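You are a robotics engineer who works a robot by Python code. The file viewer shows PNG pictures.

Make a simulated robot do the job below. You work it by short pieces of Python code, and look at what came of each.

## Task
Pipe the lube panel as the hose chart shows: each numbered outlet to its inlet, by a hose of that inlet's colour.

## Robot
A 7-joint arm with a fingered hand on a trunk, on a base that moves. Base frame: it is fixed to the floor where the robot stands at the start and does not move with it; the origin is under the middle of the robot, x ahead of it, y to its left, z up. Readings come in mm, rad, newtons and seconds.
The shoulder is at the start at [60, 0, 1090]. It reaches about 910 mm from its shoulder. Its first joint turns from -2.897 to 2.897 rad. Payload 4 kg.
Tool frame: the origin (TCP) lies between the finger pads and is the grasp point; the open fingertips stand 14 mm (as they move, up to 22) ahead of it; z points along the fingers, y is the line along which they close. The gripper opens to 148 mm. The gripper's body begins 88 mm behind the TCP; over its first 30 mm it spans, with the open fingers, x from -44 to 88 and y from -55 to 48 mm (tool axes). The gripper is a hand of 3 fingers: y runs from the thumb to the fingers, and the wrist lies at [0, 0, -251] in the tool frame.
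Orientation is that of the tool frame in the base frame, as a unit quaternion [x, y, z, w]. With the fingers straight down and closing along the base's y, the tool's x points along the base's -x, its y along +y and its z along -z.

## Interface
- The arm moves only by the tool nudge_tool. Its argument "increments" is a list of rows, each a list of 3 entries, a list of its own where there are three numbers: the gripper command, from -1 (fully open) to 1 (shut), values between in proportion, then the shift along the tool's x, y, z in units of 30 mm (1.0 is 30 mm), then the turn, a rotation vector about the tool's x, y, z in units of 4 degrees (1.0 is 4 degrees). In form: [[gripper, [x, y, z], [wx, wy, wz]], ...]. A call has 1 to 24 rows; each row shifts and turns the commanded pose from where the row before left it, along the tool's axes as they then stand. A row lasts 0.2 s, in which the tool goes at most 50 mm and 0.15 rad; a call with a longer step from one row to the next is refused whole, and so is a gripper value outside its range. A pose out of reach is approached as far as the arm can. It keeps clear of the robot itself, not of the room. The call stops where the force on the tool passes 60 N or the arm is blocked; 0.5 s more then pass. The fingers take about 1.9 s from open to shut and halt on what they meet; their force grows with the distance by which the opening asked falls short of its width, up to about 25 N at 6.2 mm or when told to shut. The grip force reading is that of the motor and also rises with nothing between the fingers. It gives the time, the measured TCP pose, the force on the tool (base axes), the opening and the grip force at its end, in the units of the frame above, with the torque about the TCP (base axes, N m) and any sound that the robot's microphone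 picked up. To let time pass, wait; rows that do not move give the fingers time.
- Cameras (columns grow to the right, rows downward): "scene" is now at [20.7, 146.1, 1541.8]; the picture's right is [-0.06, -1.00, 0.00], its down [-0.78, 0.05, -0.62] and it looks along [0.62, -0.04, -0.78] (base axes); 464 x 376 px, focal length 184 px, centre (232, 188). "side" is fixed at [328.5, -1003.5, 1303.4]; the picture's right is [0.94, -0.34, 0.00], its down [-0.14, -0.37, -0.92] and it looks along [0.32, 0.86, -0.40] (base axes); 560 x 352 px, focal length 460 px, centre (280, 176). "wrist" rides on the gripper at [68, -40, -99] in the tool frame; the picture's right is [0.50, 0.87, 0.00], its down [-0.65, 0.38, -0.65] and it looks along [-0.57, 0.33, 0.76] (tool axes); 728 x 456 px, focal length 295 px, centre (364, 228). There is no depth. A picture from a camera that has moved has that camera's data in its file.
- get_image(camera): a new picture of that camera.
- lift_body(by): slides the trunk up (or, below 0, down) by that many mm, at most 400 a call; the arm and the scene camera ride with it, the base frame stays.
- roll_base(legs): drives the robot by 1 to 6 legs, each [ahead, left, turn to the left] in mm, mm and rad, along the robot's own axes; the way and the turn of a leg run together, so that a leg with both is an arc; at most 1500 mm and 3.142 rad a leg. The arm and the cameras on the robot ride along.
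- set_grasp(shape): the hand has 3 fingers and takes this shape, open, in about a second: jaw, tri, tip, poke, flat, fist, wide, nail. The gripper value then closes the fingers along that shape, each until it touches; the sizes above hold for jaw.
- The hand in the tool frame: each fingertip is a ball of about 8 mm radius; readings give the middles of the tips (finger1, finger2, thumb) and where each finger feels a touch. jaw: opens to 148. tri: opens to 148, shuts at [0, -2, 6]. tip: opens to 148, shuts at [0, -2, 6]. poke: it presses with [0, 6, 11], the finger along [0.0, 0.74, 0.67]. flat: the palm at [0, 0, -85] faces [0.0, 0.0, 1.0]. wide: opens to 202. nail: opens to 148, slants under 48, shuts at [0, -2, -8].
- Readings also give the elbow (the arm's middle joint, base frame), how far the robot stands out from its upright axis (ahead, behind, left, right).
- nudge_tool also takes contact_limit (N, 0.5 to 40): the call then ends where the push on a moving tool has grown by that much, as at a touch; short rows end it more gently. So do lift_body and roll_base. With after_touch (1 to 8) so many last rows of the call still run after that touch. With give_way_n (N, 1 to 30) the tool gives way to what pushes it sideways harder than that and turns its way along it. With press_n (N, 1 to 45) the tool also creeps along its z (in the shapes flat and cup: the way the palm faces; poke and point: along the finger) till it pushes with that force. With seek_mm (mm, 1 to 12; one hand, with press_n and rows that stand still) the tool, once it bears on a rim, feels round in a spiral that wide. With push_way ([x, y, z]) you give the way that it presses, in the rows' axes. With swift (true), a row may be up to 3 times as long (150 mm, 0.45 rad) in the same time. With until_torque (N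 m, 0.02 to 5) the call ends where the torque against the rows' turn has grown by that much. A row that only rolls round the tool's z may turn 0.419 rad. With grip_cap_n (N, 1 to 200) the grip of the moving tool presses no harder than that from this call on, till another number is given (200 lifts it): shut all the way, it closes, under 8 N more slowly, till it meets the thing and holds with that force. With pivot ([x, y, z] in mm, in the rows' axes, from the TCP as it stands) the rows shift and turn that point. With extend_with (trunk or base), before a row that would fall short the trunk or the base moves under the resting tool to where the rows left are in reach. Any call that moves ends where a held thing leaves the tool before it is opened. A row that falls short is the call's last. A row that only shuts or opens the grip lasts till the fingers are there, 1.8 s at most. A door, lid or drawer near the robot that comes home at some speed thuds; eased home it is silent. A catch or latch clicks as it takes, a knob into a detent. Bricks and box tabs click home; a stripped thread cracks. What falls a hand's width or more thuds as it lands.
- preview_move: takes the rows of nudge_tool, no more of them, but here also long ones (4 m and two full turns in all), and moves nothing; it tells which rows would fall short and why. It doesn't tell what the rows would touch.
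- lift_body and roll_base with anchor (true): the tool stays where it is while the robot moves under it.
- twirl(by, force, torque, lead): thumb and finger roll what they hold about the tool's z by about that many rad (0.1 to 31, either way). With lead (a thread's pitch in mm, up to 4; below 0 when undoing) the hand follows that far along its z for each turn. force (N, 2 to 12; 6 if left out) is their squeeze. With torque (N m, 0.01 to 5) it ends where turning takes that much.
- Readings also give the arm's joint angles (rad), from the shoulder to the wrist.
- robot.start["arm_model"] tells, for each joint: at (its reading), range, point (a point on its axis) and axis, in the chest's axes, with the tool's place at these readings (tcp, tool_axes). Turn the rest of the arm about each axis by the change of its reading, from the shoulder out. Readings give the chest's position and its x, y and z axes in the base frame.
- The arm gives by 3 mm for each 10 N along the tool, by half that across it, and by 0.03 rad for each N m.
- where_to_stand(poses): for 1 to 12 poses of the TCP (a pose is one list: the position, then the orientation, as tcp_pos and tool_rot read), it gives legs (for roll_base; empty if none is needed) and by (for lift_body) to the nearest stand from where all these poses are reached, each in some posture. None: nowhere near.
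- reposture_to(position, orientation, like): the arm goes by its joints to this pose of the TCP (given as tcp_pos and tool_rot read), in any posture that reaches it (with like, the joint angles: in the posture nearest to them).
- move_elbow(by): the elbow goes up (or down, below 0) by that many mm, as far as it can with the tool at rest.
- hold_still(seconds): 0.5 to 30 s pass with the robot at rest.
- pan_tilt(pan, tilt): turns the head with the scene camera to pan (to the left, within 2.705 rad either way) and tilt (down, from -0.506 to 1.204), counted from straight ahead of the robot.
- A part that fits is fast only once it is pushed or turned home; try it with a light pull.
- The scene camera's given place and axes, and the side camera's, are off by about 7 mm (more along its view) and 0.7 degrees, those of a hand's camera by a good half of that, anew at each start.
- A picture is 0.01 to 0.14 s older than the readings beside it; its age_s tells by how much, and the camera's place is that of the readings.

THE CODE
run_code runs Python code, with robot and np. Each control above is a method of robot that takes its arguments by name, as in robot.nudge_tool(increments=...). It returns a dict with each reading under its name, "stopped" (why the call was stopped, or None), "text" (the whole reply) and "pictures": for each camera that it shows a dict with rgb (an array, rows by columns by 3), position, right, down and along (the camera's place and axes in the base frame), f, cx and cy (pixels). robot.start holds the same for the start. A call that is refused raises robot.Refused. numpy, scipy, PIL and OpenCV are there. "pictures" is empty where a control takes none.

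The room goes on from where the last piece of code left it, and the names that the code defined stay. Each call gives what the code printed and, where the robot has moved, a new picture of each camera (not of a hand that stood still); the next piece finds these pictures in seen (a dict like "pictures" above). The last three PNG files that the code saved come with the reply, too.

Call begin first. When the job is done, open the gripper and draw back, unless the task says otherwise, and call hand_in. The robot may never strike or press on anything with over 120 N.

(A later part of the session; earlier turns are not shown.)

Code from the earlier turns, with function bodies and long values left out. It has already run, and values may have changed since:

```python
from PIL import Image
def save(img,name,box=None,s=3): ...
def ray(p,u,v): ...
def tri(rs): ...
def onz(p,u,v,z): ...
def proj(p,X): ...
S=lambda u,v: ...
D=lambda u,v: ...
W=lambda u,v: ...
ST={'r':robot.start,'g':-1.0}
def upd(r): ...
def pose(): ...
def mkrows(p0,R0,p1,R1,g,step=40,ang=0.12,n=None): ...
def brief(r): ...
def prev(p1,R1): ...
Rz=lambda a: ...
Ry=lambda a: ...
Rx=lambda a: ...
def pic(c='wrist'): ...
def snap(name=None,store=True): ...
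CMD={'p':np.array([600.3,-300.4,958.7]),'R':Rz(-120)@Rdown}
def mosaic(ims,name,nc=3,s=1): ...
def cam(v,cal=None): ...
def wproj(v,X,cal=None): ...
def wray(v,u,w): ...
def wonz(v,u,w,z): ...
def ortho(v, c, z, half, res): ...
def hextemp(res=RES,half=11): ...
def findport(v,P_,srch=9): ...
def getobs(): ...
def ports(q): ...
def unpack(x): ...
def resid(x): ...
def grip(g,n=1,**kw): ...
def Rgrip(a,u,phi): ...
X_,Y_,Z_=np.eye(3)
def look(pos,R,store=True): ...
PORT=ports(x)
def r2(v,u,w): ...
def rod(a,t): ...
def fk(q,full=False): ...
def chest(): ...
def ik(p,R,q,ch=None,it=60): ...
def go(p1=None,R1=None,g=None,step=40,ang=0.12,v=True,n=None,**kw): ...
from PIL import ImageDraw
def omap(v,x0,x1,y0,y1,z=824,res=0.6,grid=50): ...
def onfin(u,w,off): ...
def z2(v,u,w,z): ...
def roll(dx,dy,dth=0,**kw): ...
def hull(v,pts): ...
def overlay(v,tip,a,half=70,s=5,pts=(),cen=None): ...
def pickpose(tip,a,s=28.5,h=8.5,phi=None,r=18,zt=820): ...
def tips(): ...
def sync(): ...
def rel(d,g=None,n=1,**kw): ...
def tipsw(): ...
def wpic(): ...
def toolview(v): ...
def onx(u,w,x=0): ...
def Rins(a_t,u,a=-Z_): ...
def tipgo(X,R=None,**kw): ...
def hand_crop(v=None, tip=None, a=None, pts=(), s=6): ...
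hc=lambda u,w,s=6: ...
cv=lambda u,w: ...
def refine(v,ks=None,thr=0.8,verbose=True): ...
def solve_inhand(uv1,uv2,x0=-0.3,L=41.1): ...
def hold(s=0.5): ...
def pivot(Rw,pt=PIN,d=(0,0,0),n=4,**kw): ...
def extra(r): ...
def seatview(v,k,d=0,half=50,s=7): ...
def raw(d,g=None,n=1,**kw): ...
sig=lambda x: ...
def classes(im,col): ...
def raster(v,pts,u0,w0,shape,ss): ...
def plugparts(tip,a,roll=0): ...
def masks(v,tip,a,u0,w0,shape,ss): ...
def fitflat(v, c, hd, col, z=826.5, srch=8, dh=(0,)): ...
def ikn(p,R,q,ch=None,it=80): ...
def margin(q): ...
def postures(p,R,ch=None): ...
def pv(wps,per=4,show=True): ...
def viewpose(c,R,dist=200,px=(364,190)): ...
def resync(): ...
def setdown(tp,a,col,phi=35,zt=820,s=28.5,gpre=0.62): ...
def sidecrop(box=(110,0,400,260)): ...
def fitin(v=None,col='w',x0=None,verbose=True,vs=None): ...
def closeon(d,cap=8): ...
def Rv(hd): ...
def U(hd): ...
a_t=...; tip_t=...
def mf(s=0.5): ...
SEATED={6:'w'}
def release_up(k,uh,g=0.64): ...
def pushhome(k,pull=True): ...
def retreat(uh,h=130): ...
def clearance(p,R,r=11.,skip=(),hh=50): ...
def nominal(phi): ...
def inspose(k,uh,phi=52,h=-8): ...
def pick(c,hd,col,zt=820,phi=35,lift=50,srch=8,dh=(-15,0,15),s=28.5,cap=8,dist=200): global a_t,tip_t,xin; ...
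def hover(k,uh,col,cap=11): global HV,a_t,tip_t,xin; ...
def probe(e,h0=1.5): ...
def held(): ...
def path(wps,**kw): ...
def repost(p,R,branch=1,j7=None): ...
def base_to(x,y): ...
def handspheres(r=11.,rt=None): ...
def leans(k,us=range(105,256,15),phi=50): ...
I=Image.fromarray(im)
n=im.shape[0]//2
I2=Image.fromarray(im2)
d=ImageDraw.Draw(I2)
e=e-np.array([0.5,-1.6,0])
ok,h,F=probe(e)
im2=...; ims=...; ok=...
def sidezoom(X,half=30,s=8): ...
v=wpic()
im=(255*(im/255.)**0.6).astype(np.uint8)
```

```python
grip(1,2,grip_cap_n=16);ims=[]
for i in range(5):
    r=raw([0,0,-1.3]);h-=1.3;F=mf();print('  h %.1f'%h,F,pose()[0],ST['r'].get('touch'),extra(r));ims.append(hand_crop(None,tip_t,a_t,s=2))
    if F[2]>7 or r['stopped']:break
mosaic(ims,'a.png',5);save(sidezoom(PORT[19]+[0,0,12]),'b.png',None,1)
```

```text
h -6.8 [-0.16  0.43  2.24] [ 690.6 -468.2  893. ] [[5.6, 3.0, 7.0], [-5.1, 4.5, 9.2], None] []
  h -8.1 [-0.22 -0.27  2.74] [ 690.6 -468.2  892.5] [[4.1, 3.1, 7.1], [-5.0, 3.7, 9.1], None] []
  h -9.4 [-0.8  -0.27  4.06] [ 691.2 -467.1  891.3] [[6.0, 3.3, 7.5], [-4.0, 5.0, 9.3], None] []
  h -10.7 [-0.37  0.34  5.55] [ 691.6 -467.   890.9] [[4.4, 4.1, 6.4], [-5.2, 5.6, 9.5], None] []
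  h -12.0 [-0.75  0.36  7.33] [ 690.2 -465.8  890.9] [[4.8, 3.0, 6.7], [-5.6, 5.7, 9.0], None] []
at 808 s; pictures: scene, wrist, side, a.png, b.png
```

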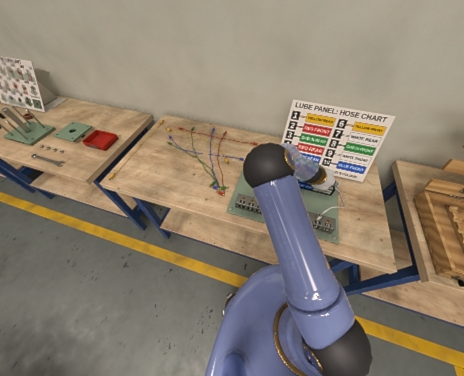

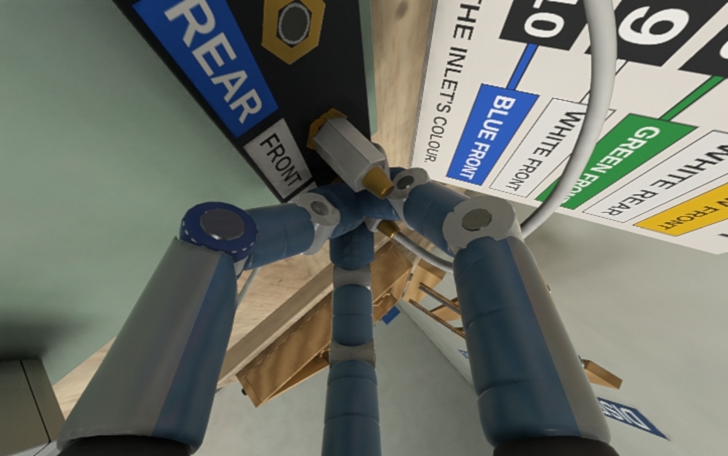

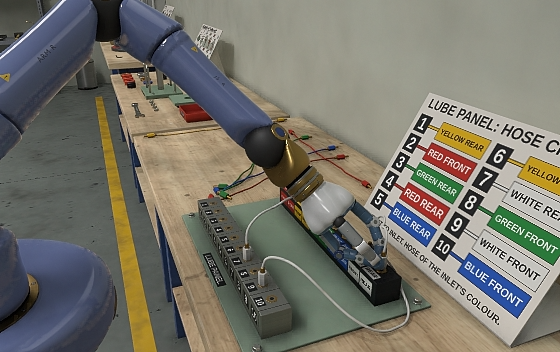

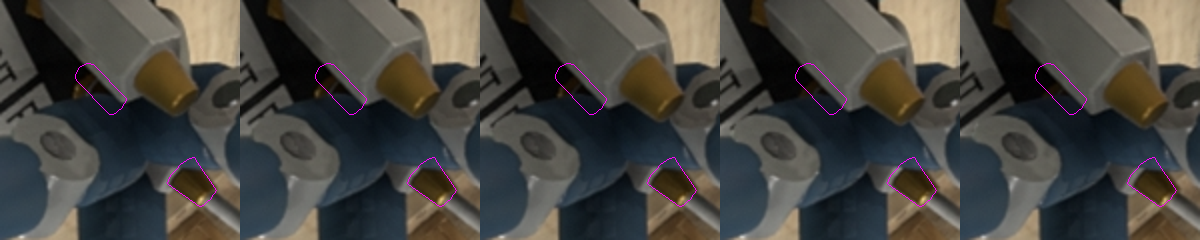

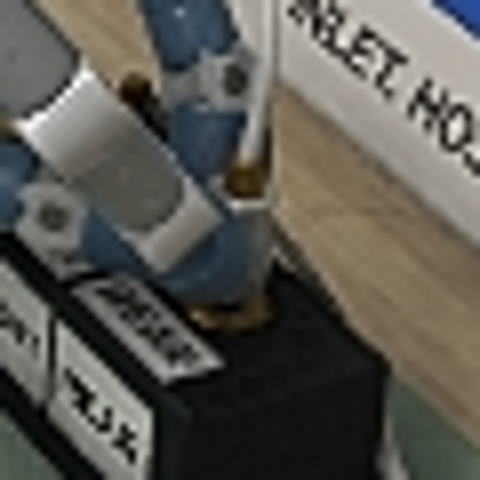

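```python
raw([0,0,1.5]);release_up(19,140);ok,ims=pushhome(19);mosaic(ims,'a.png',2)
```

```text
refine [9] [-0.28  0.64  0.06  0.04  0.05 -0.23] res 0.013582851207615931
w 8.9 ff 17.6 tips [[9.8, 4.7, 6.5], [-10.0, 6.4, 5.3], [0.2, -10.5, 5.3]] touch [[5.7, 3.1, 6.1], [-6.4, 3.3, 6.4], [0.2, -6.4, 5.2]] F [-0.04, 0.09, 0.31]
  push [-0.36 -0.27  2.63] -0.9 []
  push [-0.32 -0.57  5.12] -1.1 []
  push [-0.31 -0.2   7.27] 0.5 []
  push [-0.51 -0.35  8.95] -1.5 []
  push [-0.15  0.08 11.47] -2.0 []
  push [-0.5   0.59  9.19] -5.5 ['heard: snap']
  push [-0.3  -0.45  9.16] -6.1 []
  push [-0.37 -0.17 11.97] -6.3 []
  push [-0.49 -0.22 15.68] -6.6 []
  push [-0.9  -0.33 17.88] -7.0 []
  pull [-0.92 -0.34 -2.94] -3.6
refine [9] [-1.06  0.85  1.28  0.03  0.42 -0.3 ] res 0.0323853790831663
SNAP
at 837 s; pictures: scene, wrist, side, a.png
```

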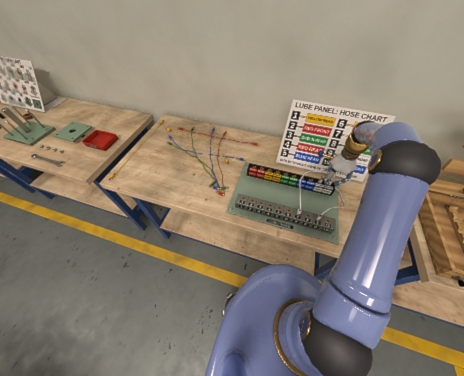

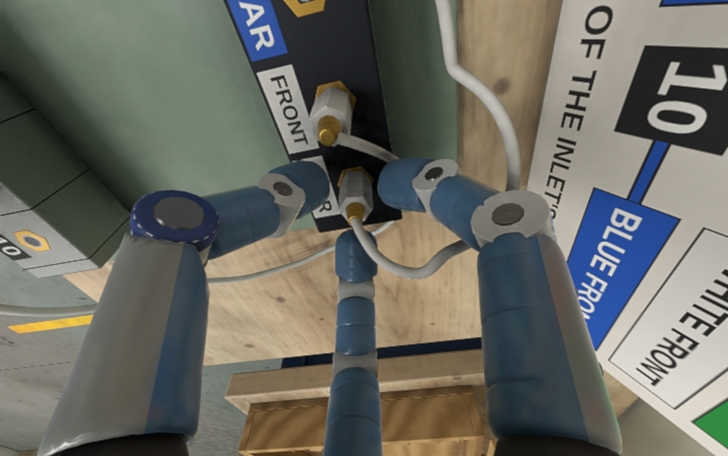

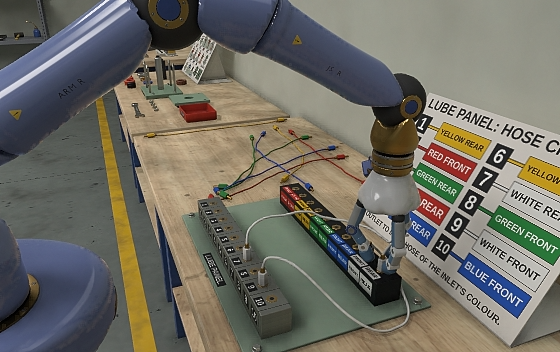

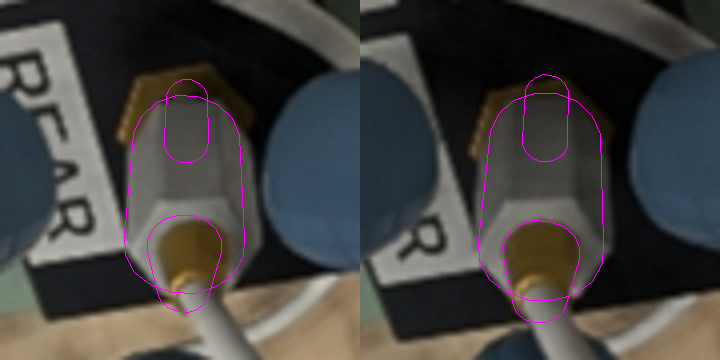

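```python
SEATED[19]='w'
retreat(140,150);print(ST['r']['ft_force'])
path([([620,-330,1050],Rv(150))],g=-1)
A=look([610,-330,1050],Rx(30)@Rv(150),False)
save(omap(refine(A),450,800,-600,-100,z=871,res=0.5,grid=50),'a.png',None,1)
save(sidecrop((180,160,440,352)),'b.png',None,3)
```

```text
[0.5, -0.1, 0.5]
no ports
at 844 s; pictures: scene, wrist, side, a.png, b.png
```

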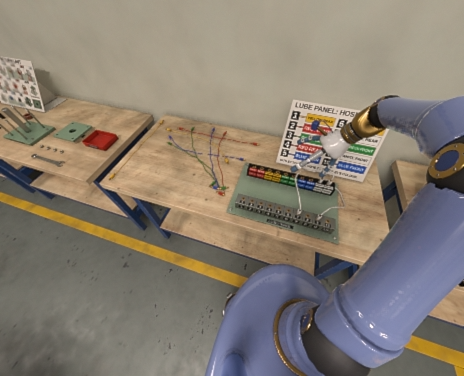

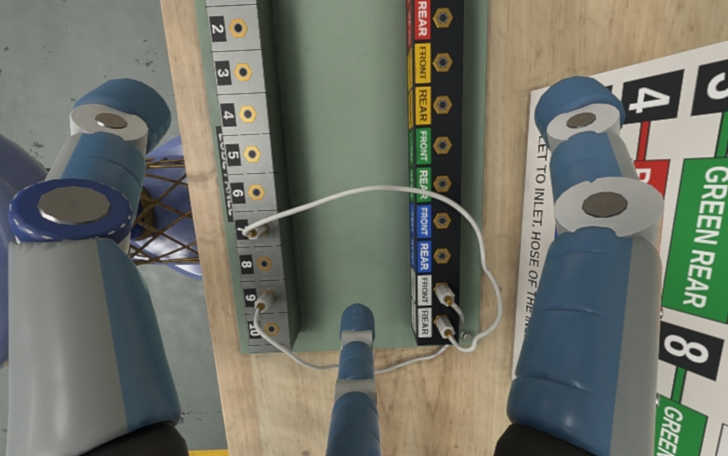

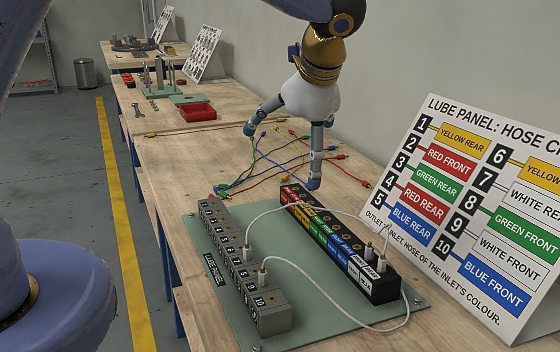

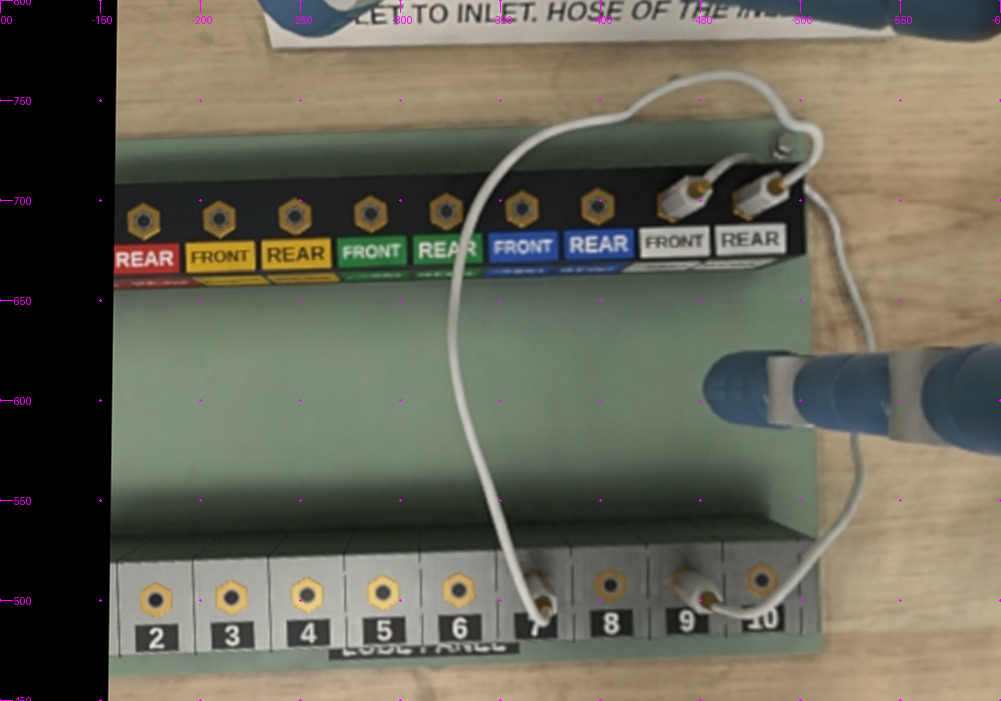

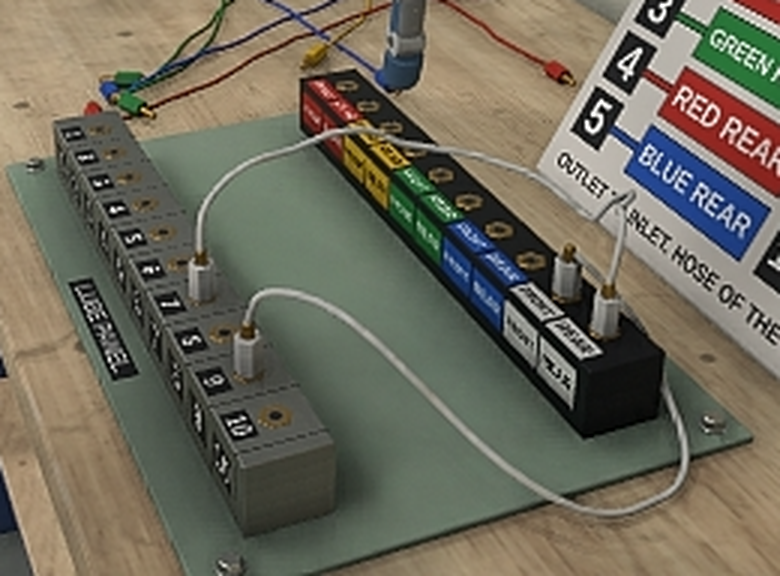

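```python
R=Rv(90)
path([([630,-250,1030],R)],g=0.9);path([([630,-250,893],R)],step=20);ims=[]
for y in (-330,-400,-450):
    r=go([630,y,893],R,step=8,contact_limit=5,v=False);print(ST['r']['ft_force']);ims.append(sidecrop((180,120,440,352)))
    if r['stopped']:break
path([([630,-400,900],R),([620,-330,1030],R)],step=15);ims.append(sidecrop((180,120,440,352)));mosaic(ims,'a.png',4,1.7)
```

```text
[0.4, -0.3, 0.2]
[-0.4, 0.4, -1.0]
[-1.1, 1.4, -0.5]
at 862 s; pictures: scene, wrist, side, a.png
```

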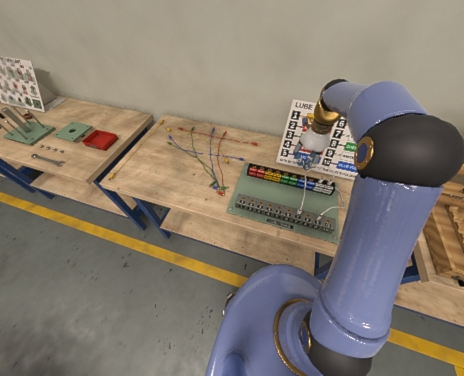

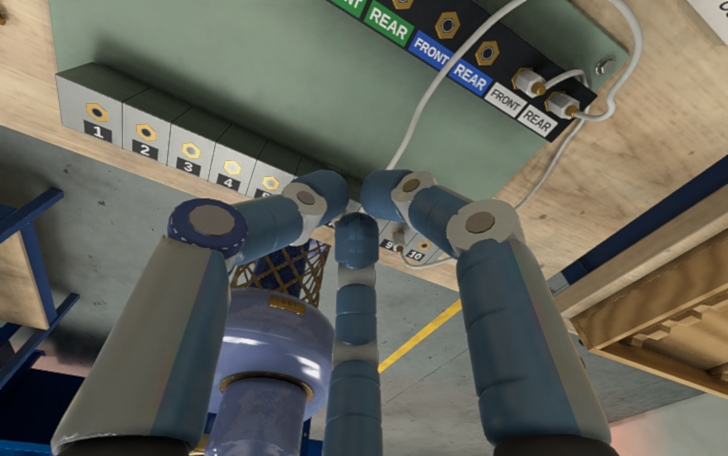

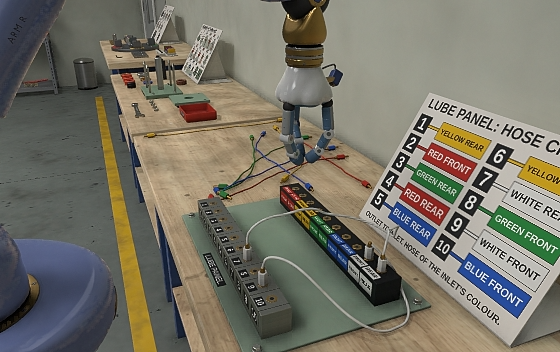

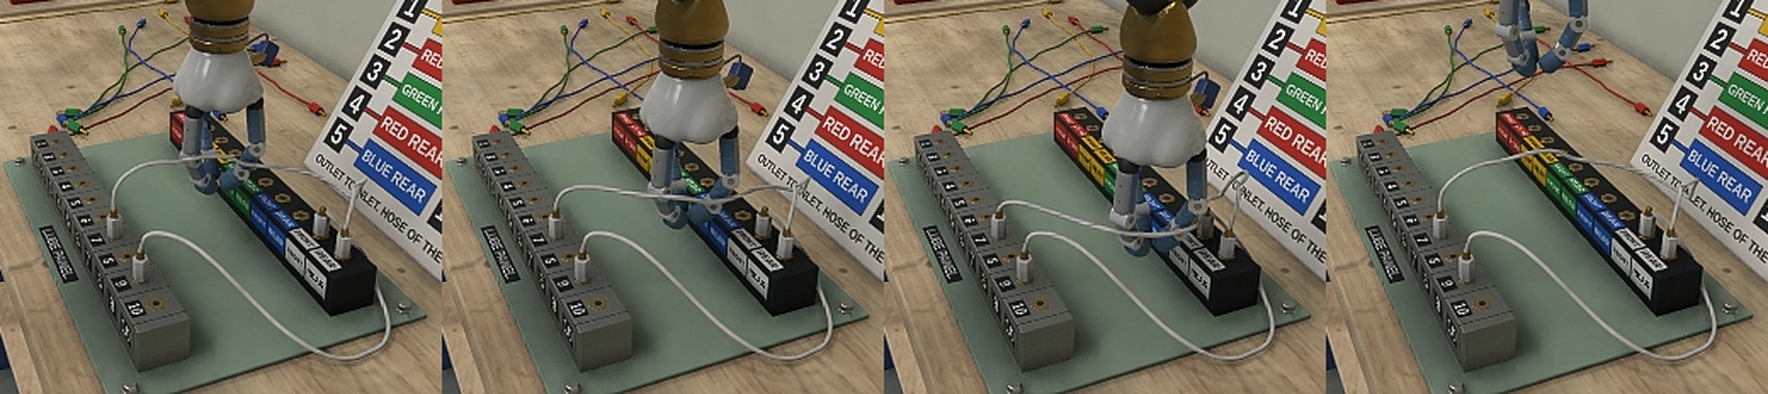

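```python
path([([520,-380,1100],Rv(150))]);base_to(70,120)
print(ST['r']['joint angles'])
p,R=pickpose(np.array([790,403,826.5])+24*U(55),U(55),phi=40)
Rup=Rgrip(U(55)*np.cos(0.6)+Z_*np.sin(0.6),Z_,40)
wps=[([620,280,1040],Rv(55)),(viewpose([790,403,826.5],R,200)+[0,0,50],R),(p,R),([760,300,980],Rup),([700,100,1230],Rup),([650,50,1450],Rup)]
r=pv(wps)
```

```text
rolled [64.0, 124.1, -0.001] [65.8, 123.0, 1088.1] None []
[-0.084, 0.136, 0.028, 1.742, -0.003, 1.265, 0.637]
PV: every row is in reach
fingertips at the last pose, as now bent (base frame): [[661.0, 47.0, 1442.0], [645.0, 59.0, 1442.0], [654.0, 55.0, 1460.0]]
at 868 s; pictures: scene, wrist, side
```

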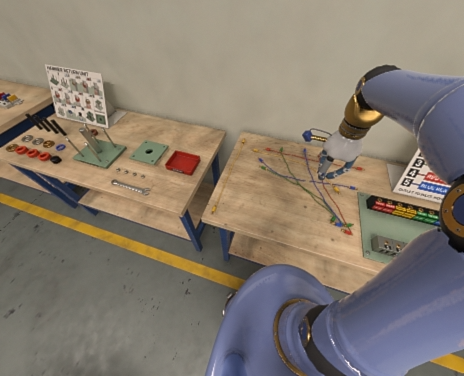

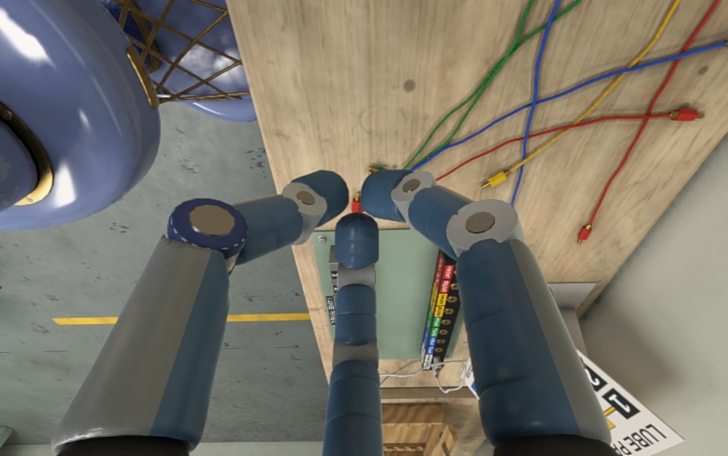

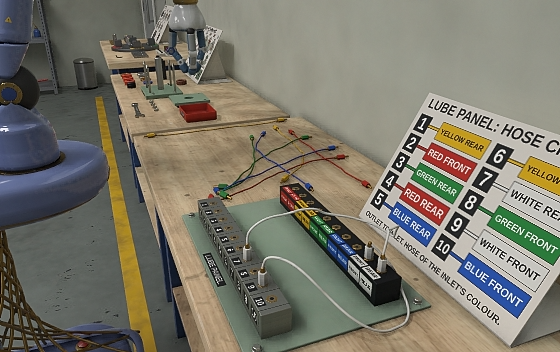

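```python
path(wps[:1],ang=0.14)
pick((790,403),55,'b',phi=39,cap=9,srch=12)
```

```text
fit b centre [786.77 401.8 ] hd 54.4 q 0.48
fit b centre [786.38 400.67] hd 54.3 q 0.56
t 879.4 p [785.1, 397.0, 840.4] F [1.0, 1.0, 2.7] w 29.7 ff 0.1 stop stopped in row 7: the force on the tool changed by as much as was asked; the commanded pose now lies on the row's line, as far along as the tool got
   err [ 0.28 -2.07  5.13] [ 0.14  0.35 -0.07]
   >> touch: [-, [-35.6, 27.2, -10.1], -]
   >> stopped in row 7: the force on the tool changed by as much as was asked; the commanded pose now lies on the row's line, as far along as the tool got
w 29.3 ff 0.1 tips [[19.1, 10.2, 5.5], [-19.3, 10.9, 5.9], [0.0, -22.2, 5.8]] touch [None, [-35.5, 27.4, -8.9], None] F [0.64, 0.68, 2.46]
finger z [828.99 828.44]
dz 0.1402505835548027
fit b centre [787.29 399.98] hd 54.4 q 0.61
correction [0.24 0.36 0.  ] along/lat 0.43059527652650165 0.014940621484511868 dh 0.05776148701735063
w 14.6 ff 8.7 tips [[12.8, 2.6, 3.9], [-12.3, 3.6, 4.0], [0.3, -8.7, 3.6]] touch [[7.8, 4.9, 5.6], [-6.5, 5.4, 6.0], [0.2, -4.5, 7.5]] F [0.39, -1.26, 3.76]
   z [829.39 828.62 838.39]
w 13.9 ff 9.0 tips [[10.3, 2.2, 4.4], [-10.0, 3.7, 3.4], [0.3, -8.1, 2.8]] touch [[6.3, 3.4, 6.8], [-6.1, 3.7, 7.0], None] F [-0.01, 0.24, 0.45]
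inhand mid [-0.42  5.47  9.3 ] phi 43.3 yaw 0.2 tip [ -0.35 -13.04  28.95] score 57
at 906 s; pictures: scene, wrist, side, a.png
```

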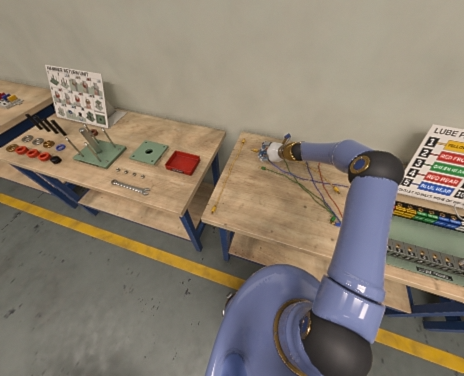

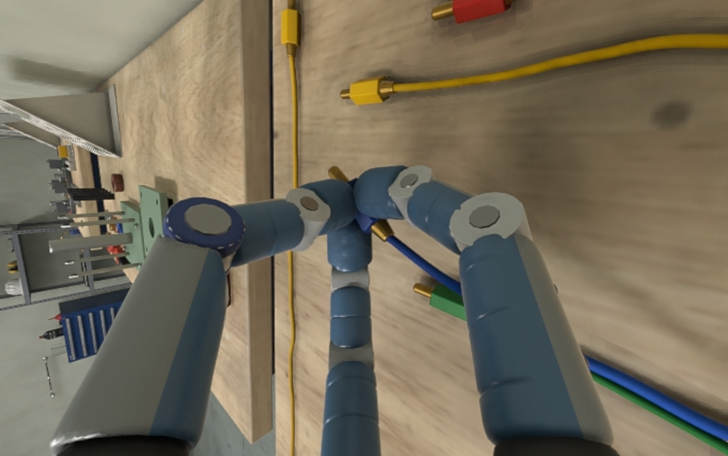

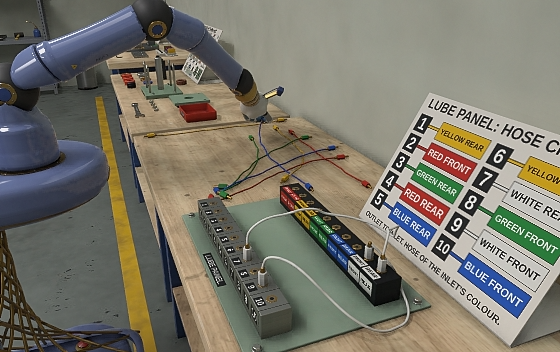

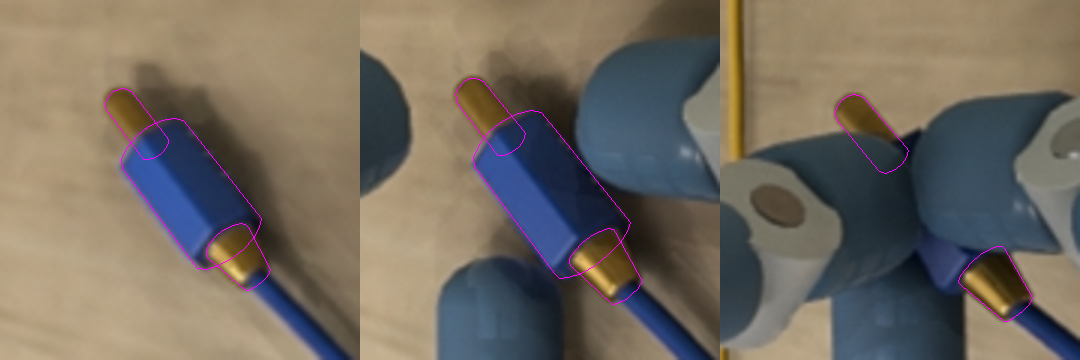

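```python
ims=[];hs=[]
for P_ in ([770,330,990],[730,170,1130],[700,60,1260],[670,40,1400]):
    path([(P_,Rup)],step=20,ang=0.1);hold();tips();ims.append(sidecrop());hs.append(hand_crop(s=3))
mosaic(ims,'a.png',4,1.3);mosaic(hs,'b.png',4,0.6);print(ST['r']['joint angles'])
```

```text
w 13.8 ff 9.0 tips [[10.3, 3.2, 2.8], [-10.0, 3.7, 3.4], [0.3, -8.1, 2.8]] touch [[5.3, 3.8, 7.5], [-6.1, 3.9, 7.8], None] F [-0.02, -0.31, -0.15]
w 13.8 ff 8.8 tips [[10.3, 3.2, 2.8], [-10.0, 3.7, 3.4], [0.3, -8.1, 2.8]] touch [[5.7, 4.2, 8.3], [-5.9, 4.0, 8.8], None] F [-0.12, 0.03, -0.24]
w 13.8 ff 8.9 tips [[10.3, 3.2, 2.8], [-10.0, 3.7, 3.4], [0.3, -8.1, 2.8]] touch [[5.2, 3.5, 7.9], [-5.7, 3.1, 8.3], None] F [0.18, -0.08, -0.52]
w 13.8 ff 9.0 tips [[9.5, 2.2, 3.7], [-10.0, 3.7, 3.4], [0.3, -8.1, 2.8]] touch [[6.3, 5.2, 8.8], [-5.3, 4.6, 7.9], None] F [-0.32, 0.05, -0.23]
[1.297, 0.672, 1.279, 1.155, 0.757, 1.187, 1.772]
at 919 s; pictures: scene, wrist, side, a.png, b.png
```

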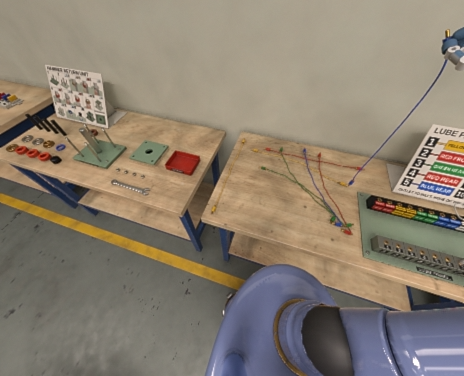

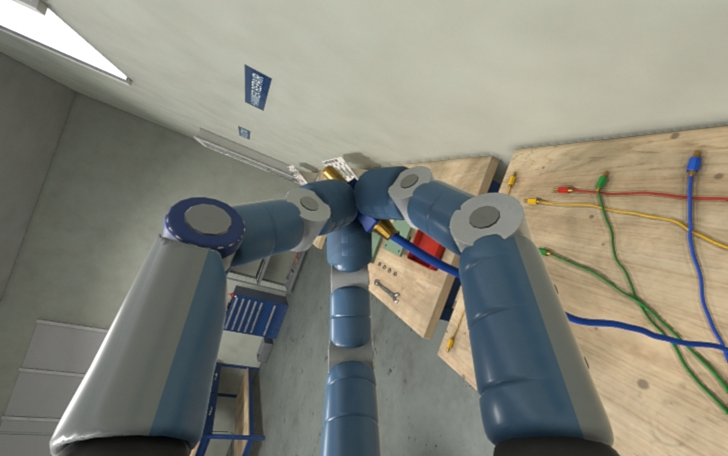

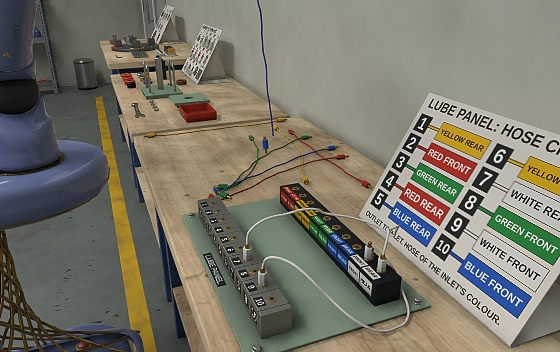

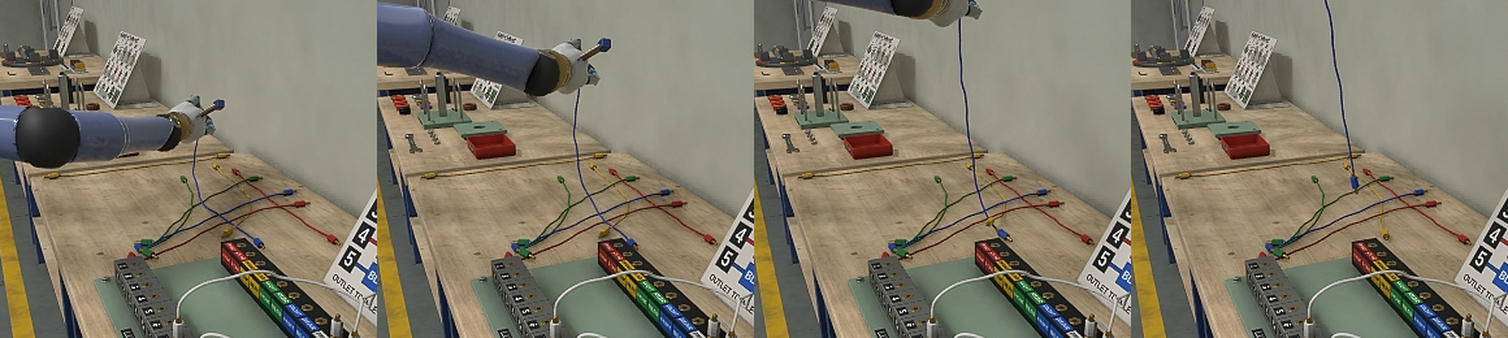

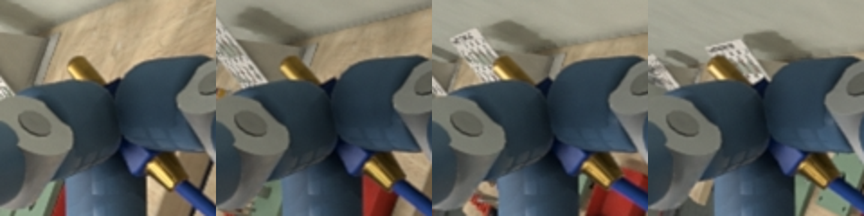

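```python
path([([620,40,1480],Rup)],step=15);hold(2);base_to(60,-420);tips()
Rup2=Rz(-45)@Rup
Rp=Rgrip(U(10),Z_,35)
wps=[([640,-600,1480],Rup2),([705,-690,1340],Rup2),([705,-690,1295],Rup2),([675,-640,1220],Rup2),([610,-590,1080],Rup2),([560,-660,960],Rp),([560,-670,850],Rp)]
r=pv(wps,per=3)
if 'every row' in r['text']:
    path(wps[:2],step=15);hold(3);ims=[sidecrop((150,92,560,352))];tips()
    path(wps[2:5],step=8);ims.append(sidecrop((150,92,560,352)));mosaic(ims,'a.png',2,1.3);tip_t,a_t,xin=fitin(None,'b')
```

```text
rolled [65.4, -414.7, -0.001] [63.1, -417.8, 1088.6] None ['touch: [[5.9, 5.6, 9.3], [-6.1, 4.0, 8.9], -]']
w 13.8 ff 8.7 tips [[11.2, 3.3, 3.7], [-10.0, 3.7, 3.4], [0.3, -8.1, 2.8]] touch [[5.9, 5.6, 9.3], [-6.1, 4.0, 8.9], None] F [-1.5, -0.3, -0.6]
PV: every row is in reach
fingertips at the last pose, as now bent (base frame): [[563.0, -681.0, 845.0], [559.0, -660.0, 845.0], [566.0, -669.0, 855.0]]
w 13.9 ff 9.5 tips [[9.9, 2.1, 4.2], [-9.9, 2.2, 4.1], [0.3, -8.1, 2.8]] touch [[6.1, 5.0, 10.0], [-6.3, 4.2, 7.5], None] F [-0.09, 0.01, -0.17]
inhand mid [0.59 1.81 5.38] phi 80.9 yaw 3.1 tip [  2.05 -24.81   9.62] score 45
at 952 s; pictures: scene, wrist, side, a.png
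```

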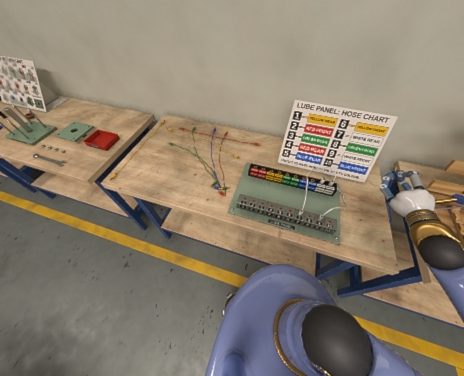

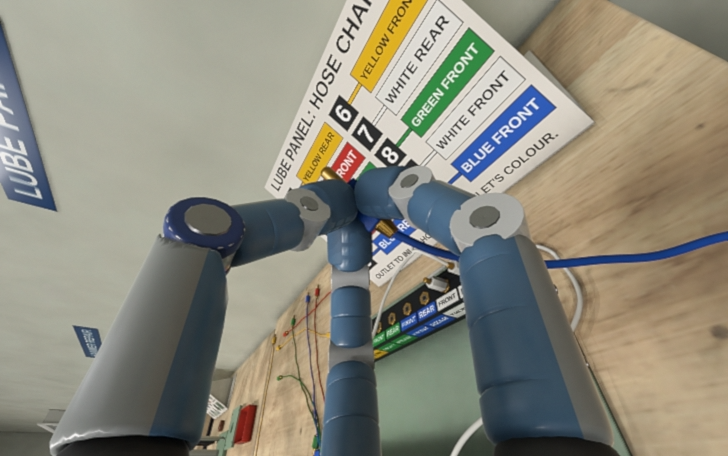

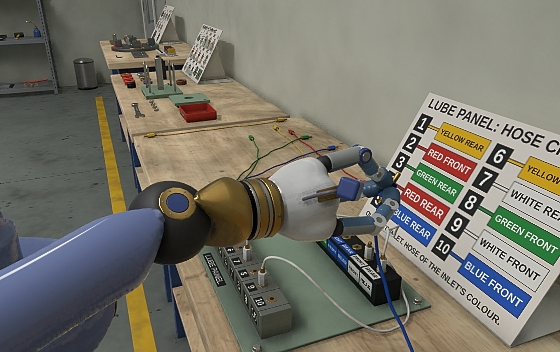

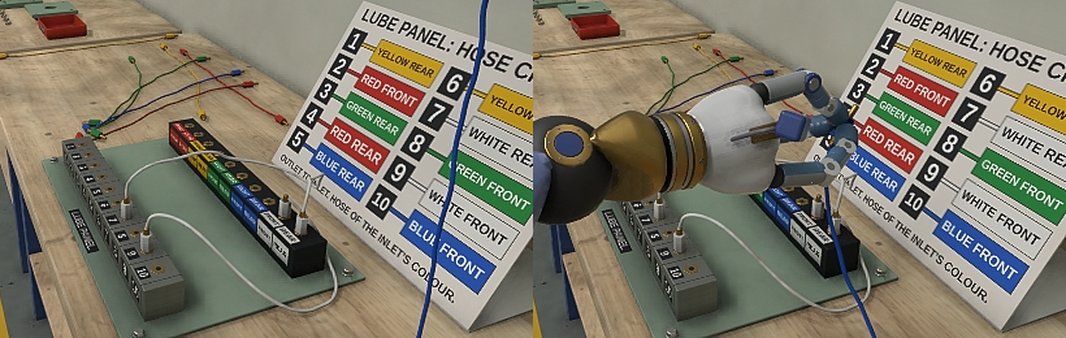

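```python
print(ST['r']['elbow'],ST['r']['joint angles'])
path([([600,-600,1040],Rp)],step=15)
r=upd(robot.move_elbow(by=250));print(r['elbow'],r['joint angles'],extra(r));resync()
pv([([560,-660,960],Rp),([560,-670,838],Rp)])
def putdown(xy,R,col,zt=820):
    path([([xy[0],xy[1],zt+130],R)],step=15);print('elbow',ST['r']['elbow']);path([([xy[0],xy[1],zt+42],R)],step=10)
    for i in range(3):
        r=go([xy[0],xy[1],zt+16],R,step=2,contact_limit=3,v=False)
        if not(r['stopped'] and 'held thing' in r['stopped']):break
    hold();grip(0.6,3);hold();sync()
    p0,R0=pose();c=p0+R0@np.array([0,3,10]);hd=np.degrees(np.arctan2(R0[1,2],R0[0,2]));raw([0,0,6],n=2);hold();v=wpic()
    tp,a,q=fitflat(v,c[:2],hd,col,z=zt+6.5,srch=12,dh=(-30,0,30));save(overlay(v,tp,a,half=60,s=3),'a.png',None,1);return tp,a
tp,a=putdown((560,-670),Rp,'b')
```

```text
[63.2, -749.0, 1060.4] [1.859, 1.663, 1.669, 2.344, 0.649, -0.387, 0.92]
[196.5, -506.6, 1405.2] [0.988, 0.248, 0.346, 2.201, 1.6, 0.586, 0.902] ['out of reach, approached as far as the arm can: row 1']
PV: every row is in reach
fingertips at the last pose, as now bent (base frame): [[563.0, -681.0, 833.0], [559.0, -661.0, 833.0], [565.0, -669.0, 843.0]]
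elbow [217.7, -588.5, 1364.3]
t 965.6 p [558.6, -669.0, 854.7] F [-0.1, 0.3, 0.2] w 13.9 ff 9.6 stop stopped in row 5: the held thing left the tool; the commanded pose is now the measured one
   err [-1.4  1.  18.7] [-0.08  0.23  0.3 ]
   >> touch: [[6.0, 4.7, 9.4], [-4.6, 2.2, 5.1], -]
   >> stopped in row 5: the held thing left the tool; the commanded pose is now the measured one
t 968.6 p [561.2, -672.0, 840.5] F [0.3, -0.6, 1.8] w 13.9 ff 9.3 stop stopped in row 10: the force on the tool changed by as much as was asked; the commanded pose now lies on the row's line, as far along as the tool got
   err [ 1.2 -2.   4.5] [-0.08  0.23  0.3 ]
   >> touch: [[5.7, 2.6, 6.8], [-5.1, 2.3, 6.0], -]
   >> stopped in row 10: the force on the tool changed by as much as was asked; the commanded pose now lies on the row's line, as far along as the tool got
fit b centre [ 560.26 -665.34] hd 52.3 q 0.42
at 976 s; pictures: scene, wrist, side, a.png
```

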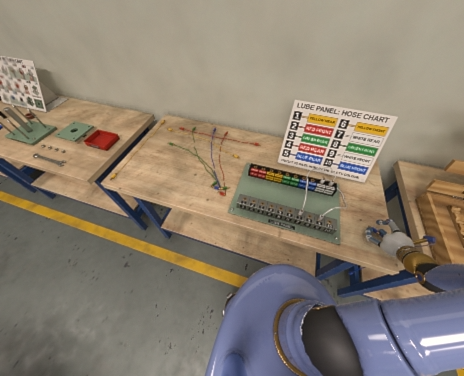

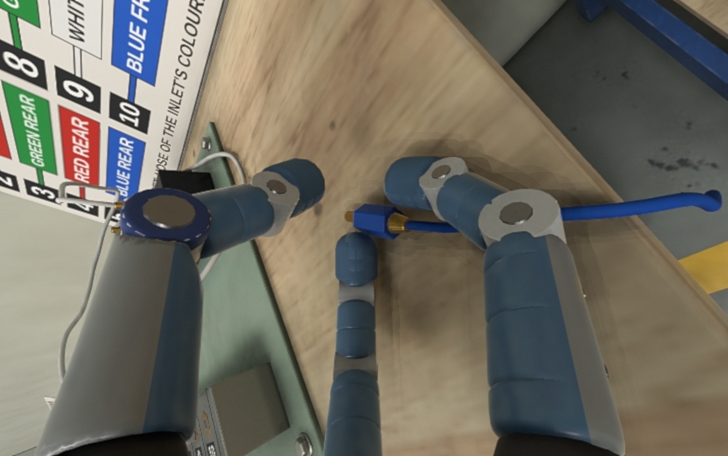

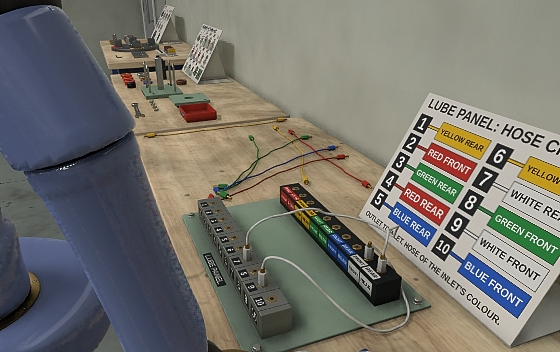

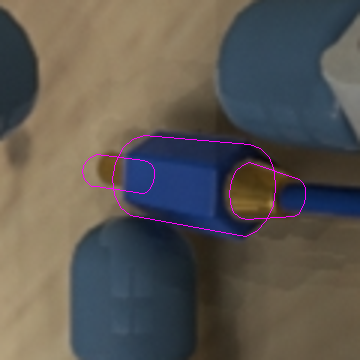

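```python
path([(CMD['p']+[0,0,100],CMD['R'])],step=15);grip(-1,2)
path([([580,-620,1050],Rv(20))]);hold();A=wpic();print(ST['r']['joint angles'])
save(omap(A,380,800,-860,-460,z=824,res=0.6,grid=50),'a.png',None,1)
```

```text
[0.288, 0.471, -0.188, 1.443, 0.089, 1.237, 2.313]
at 984 s; pictures: scene, wrist, side, a.png
```

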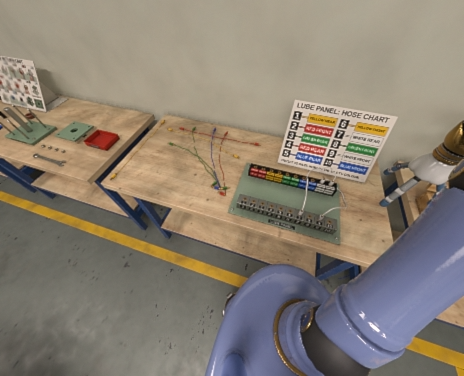

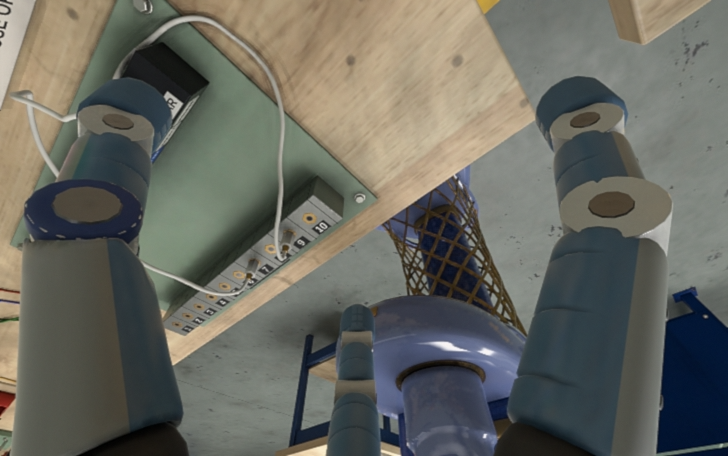

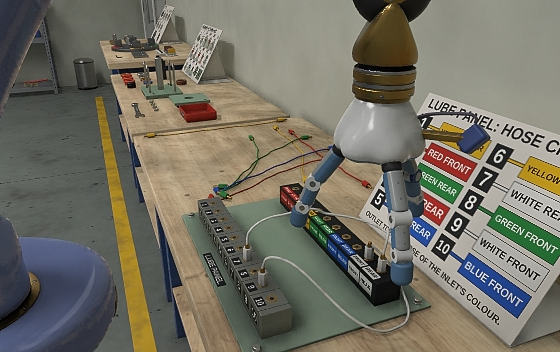

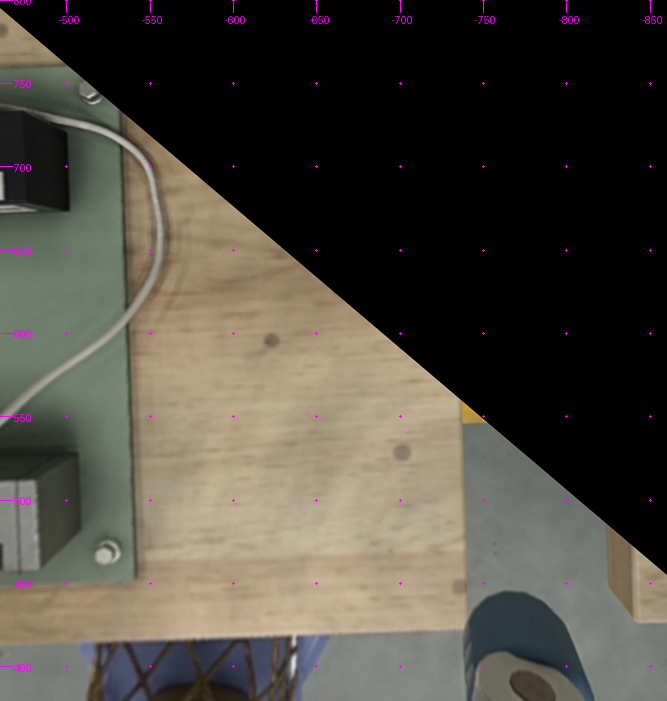

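```python
print(extra(ST['r']))
path([([520,-700,1020],Rv(130))],ang=0.14)
A=look([500,-770,980],Rx(35)@Rv(150),False)
B=look([420,-780,960],Ry(20)@Rv(240),False)
mosaic([A['rgb'],B['rgb']],'a.png',2,1.2)
```

```text
[]
at 993 s; pictures: scene, wrist, side, a.png
```

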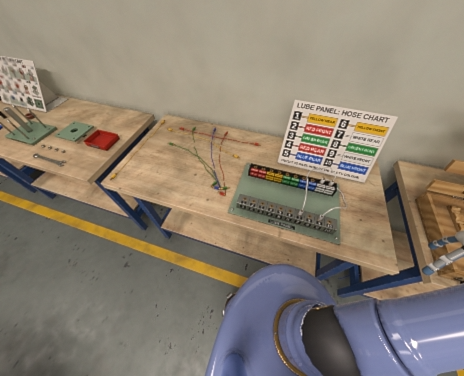

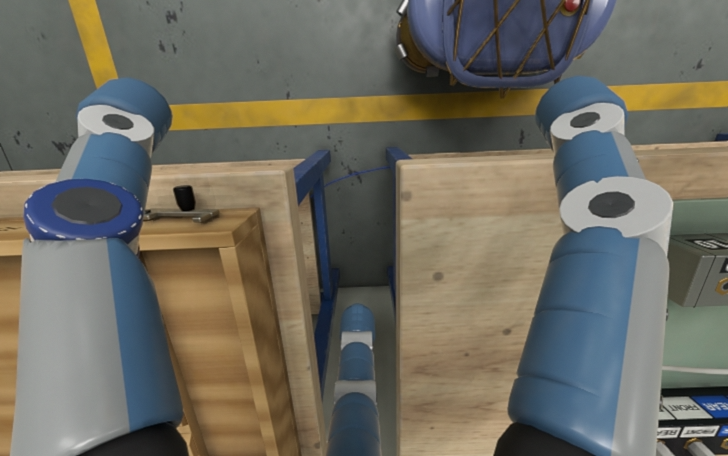

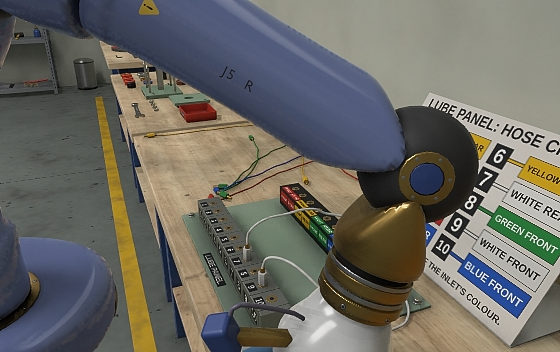

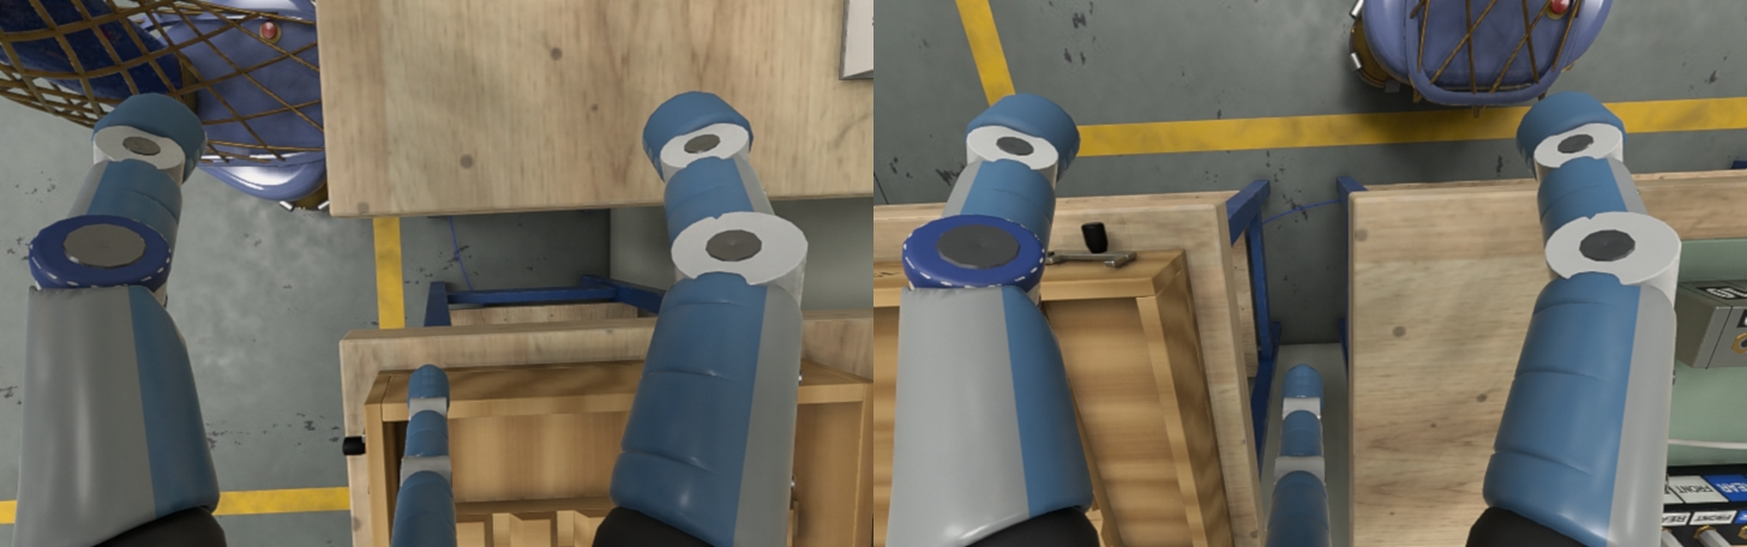

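```python
print([wonz(B,u,w,2) for u,w in[(328,184),(358,174),(386,168)]],[wonz(B,u,w,0) for u,w in[(327,151),(390,149)]])
path([([400,-700,1060],Rv(240))]);path([([400,-450,1100],Rv(240))])
base_to(-330,-780)
def lift(by,**kw):
    r=upd(robot.lift_body(by=float(by),**kw));sync();print('lift',r['chest position'],r['tcp_pos'],r['stopped'],r['trunk travel left (down, up)'],extra(r));return r
print(ST['r']['stands out'],pose()[0])
lift(-400);lift(-110)
upd(robot.pan_tilt(pan=0.0,tilt=0.8))
```

```text
[array([ 606.56, -901.71,    2.  ]), array([ 570.6 , -790.97,    2.  ]), array([ 549.66, -689.59,    2.  ])] [array([ 488.73, -899.84,    0.  ]), array([ 483.32, -676.62,    0.  ])]
rolled [-328.6, -787.9, 0.003] [-329.7, -785.5, 1087.9] None []
[429.0, 316.0, 343.0, 310.0] [   6.5 -819.8 1099.6]
lift [-331.1, -786.0, 688.0] [5.9, -819.8, 700.7] None [-123.0, 467.0] []
lift [-332.0, -784.6, 578.7] [6.5, -819.8, 590.8] None [-13.0, 577.0] []
at 1009 s; pictures: scene, wrist, side
```

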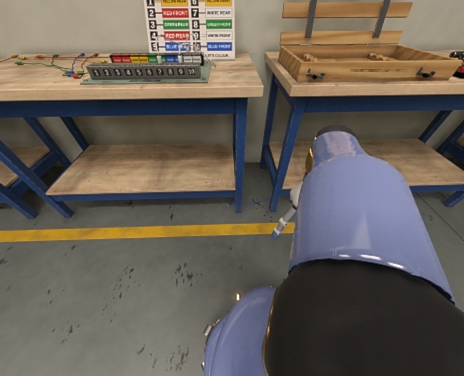

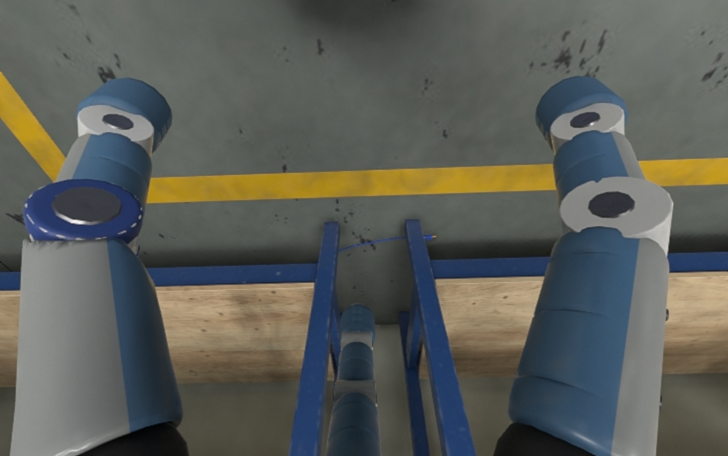

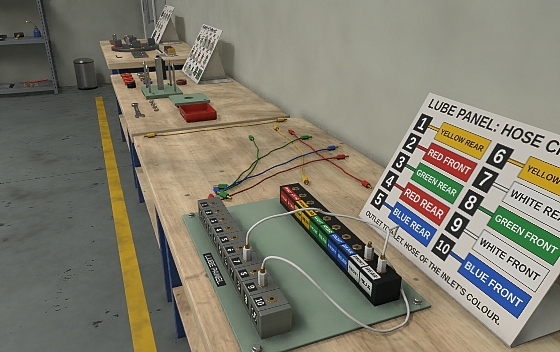

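```python
F0=wpic()
wps=[([200,-790,330],Rv(240)),([260,-790,230],Rv(240))];pv(wps)
path(wps,step=25);hold();F1=wpic();print(ST['r']['elbow'],ST['r']['joint angles'])
save(F1['rgb'][::-1,::-1],'a.png',None,2)
```

```text
PV: every row is in reach
fingertips at the last pose, as now bent (base frame): [[218.0, -718.0, 224.0], [341.0, -789.0, 224.0], [218.0, -860.0, 223.0]]
[29.9, -884.3, 694.3] [0.375, 1.136, 0.571, 1.461, -0.766, 0.778, -0.555]
at 1014 s; pictures: scene, wrist, side, a.png
```

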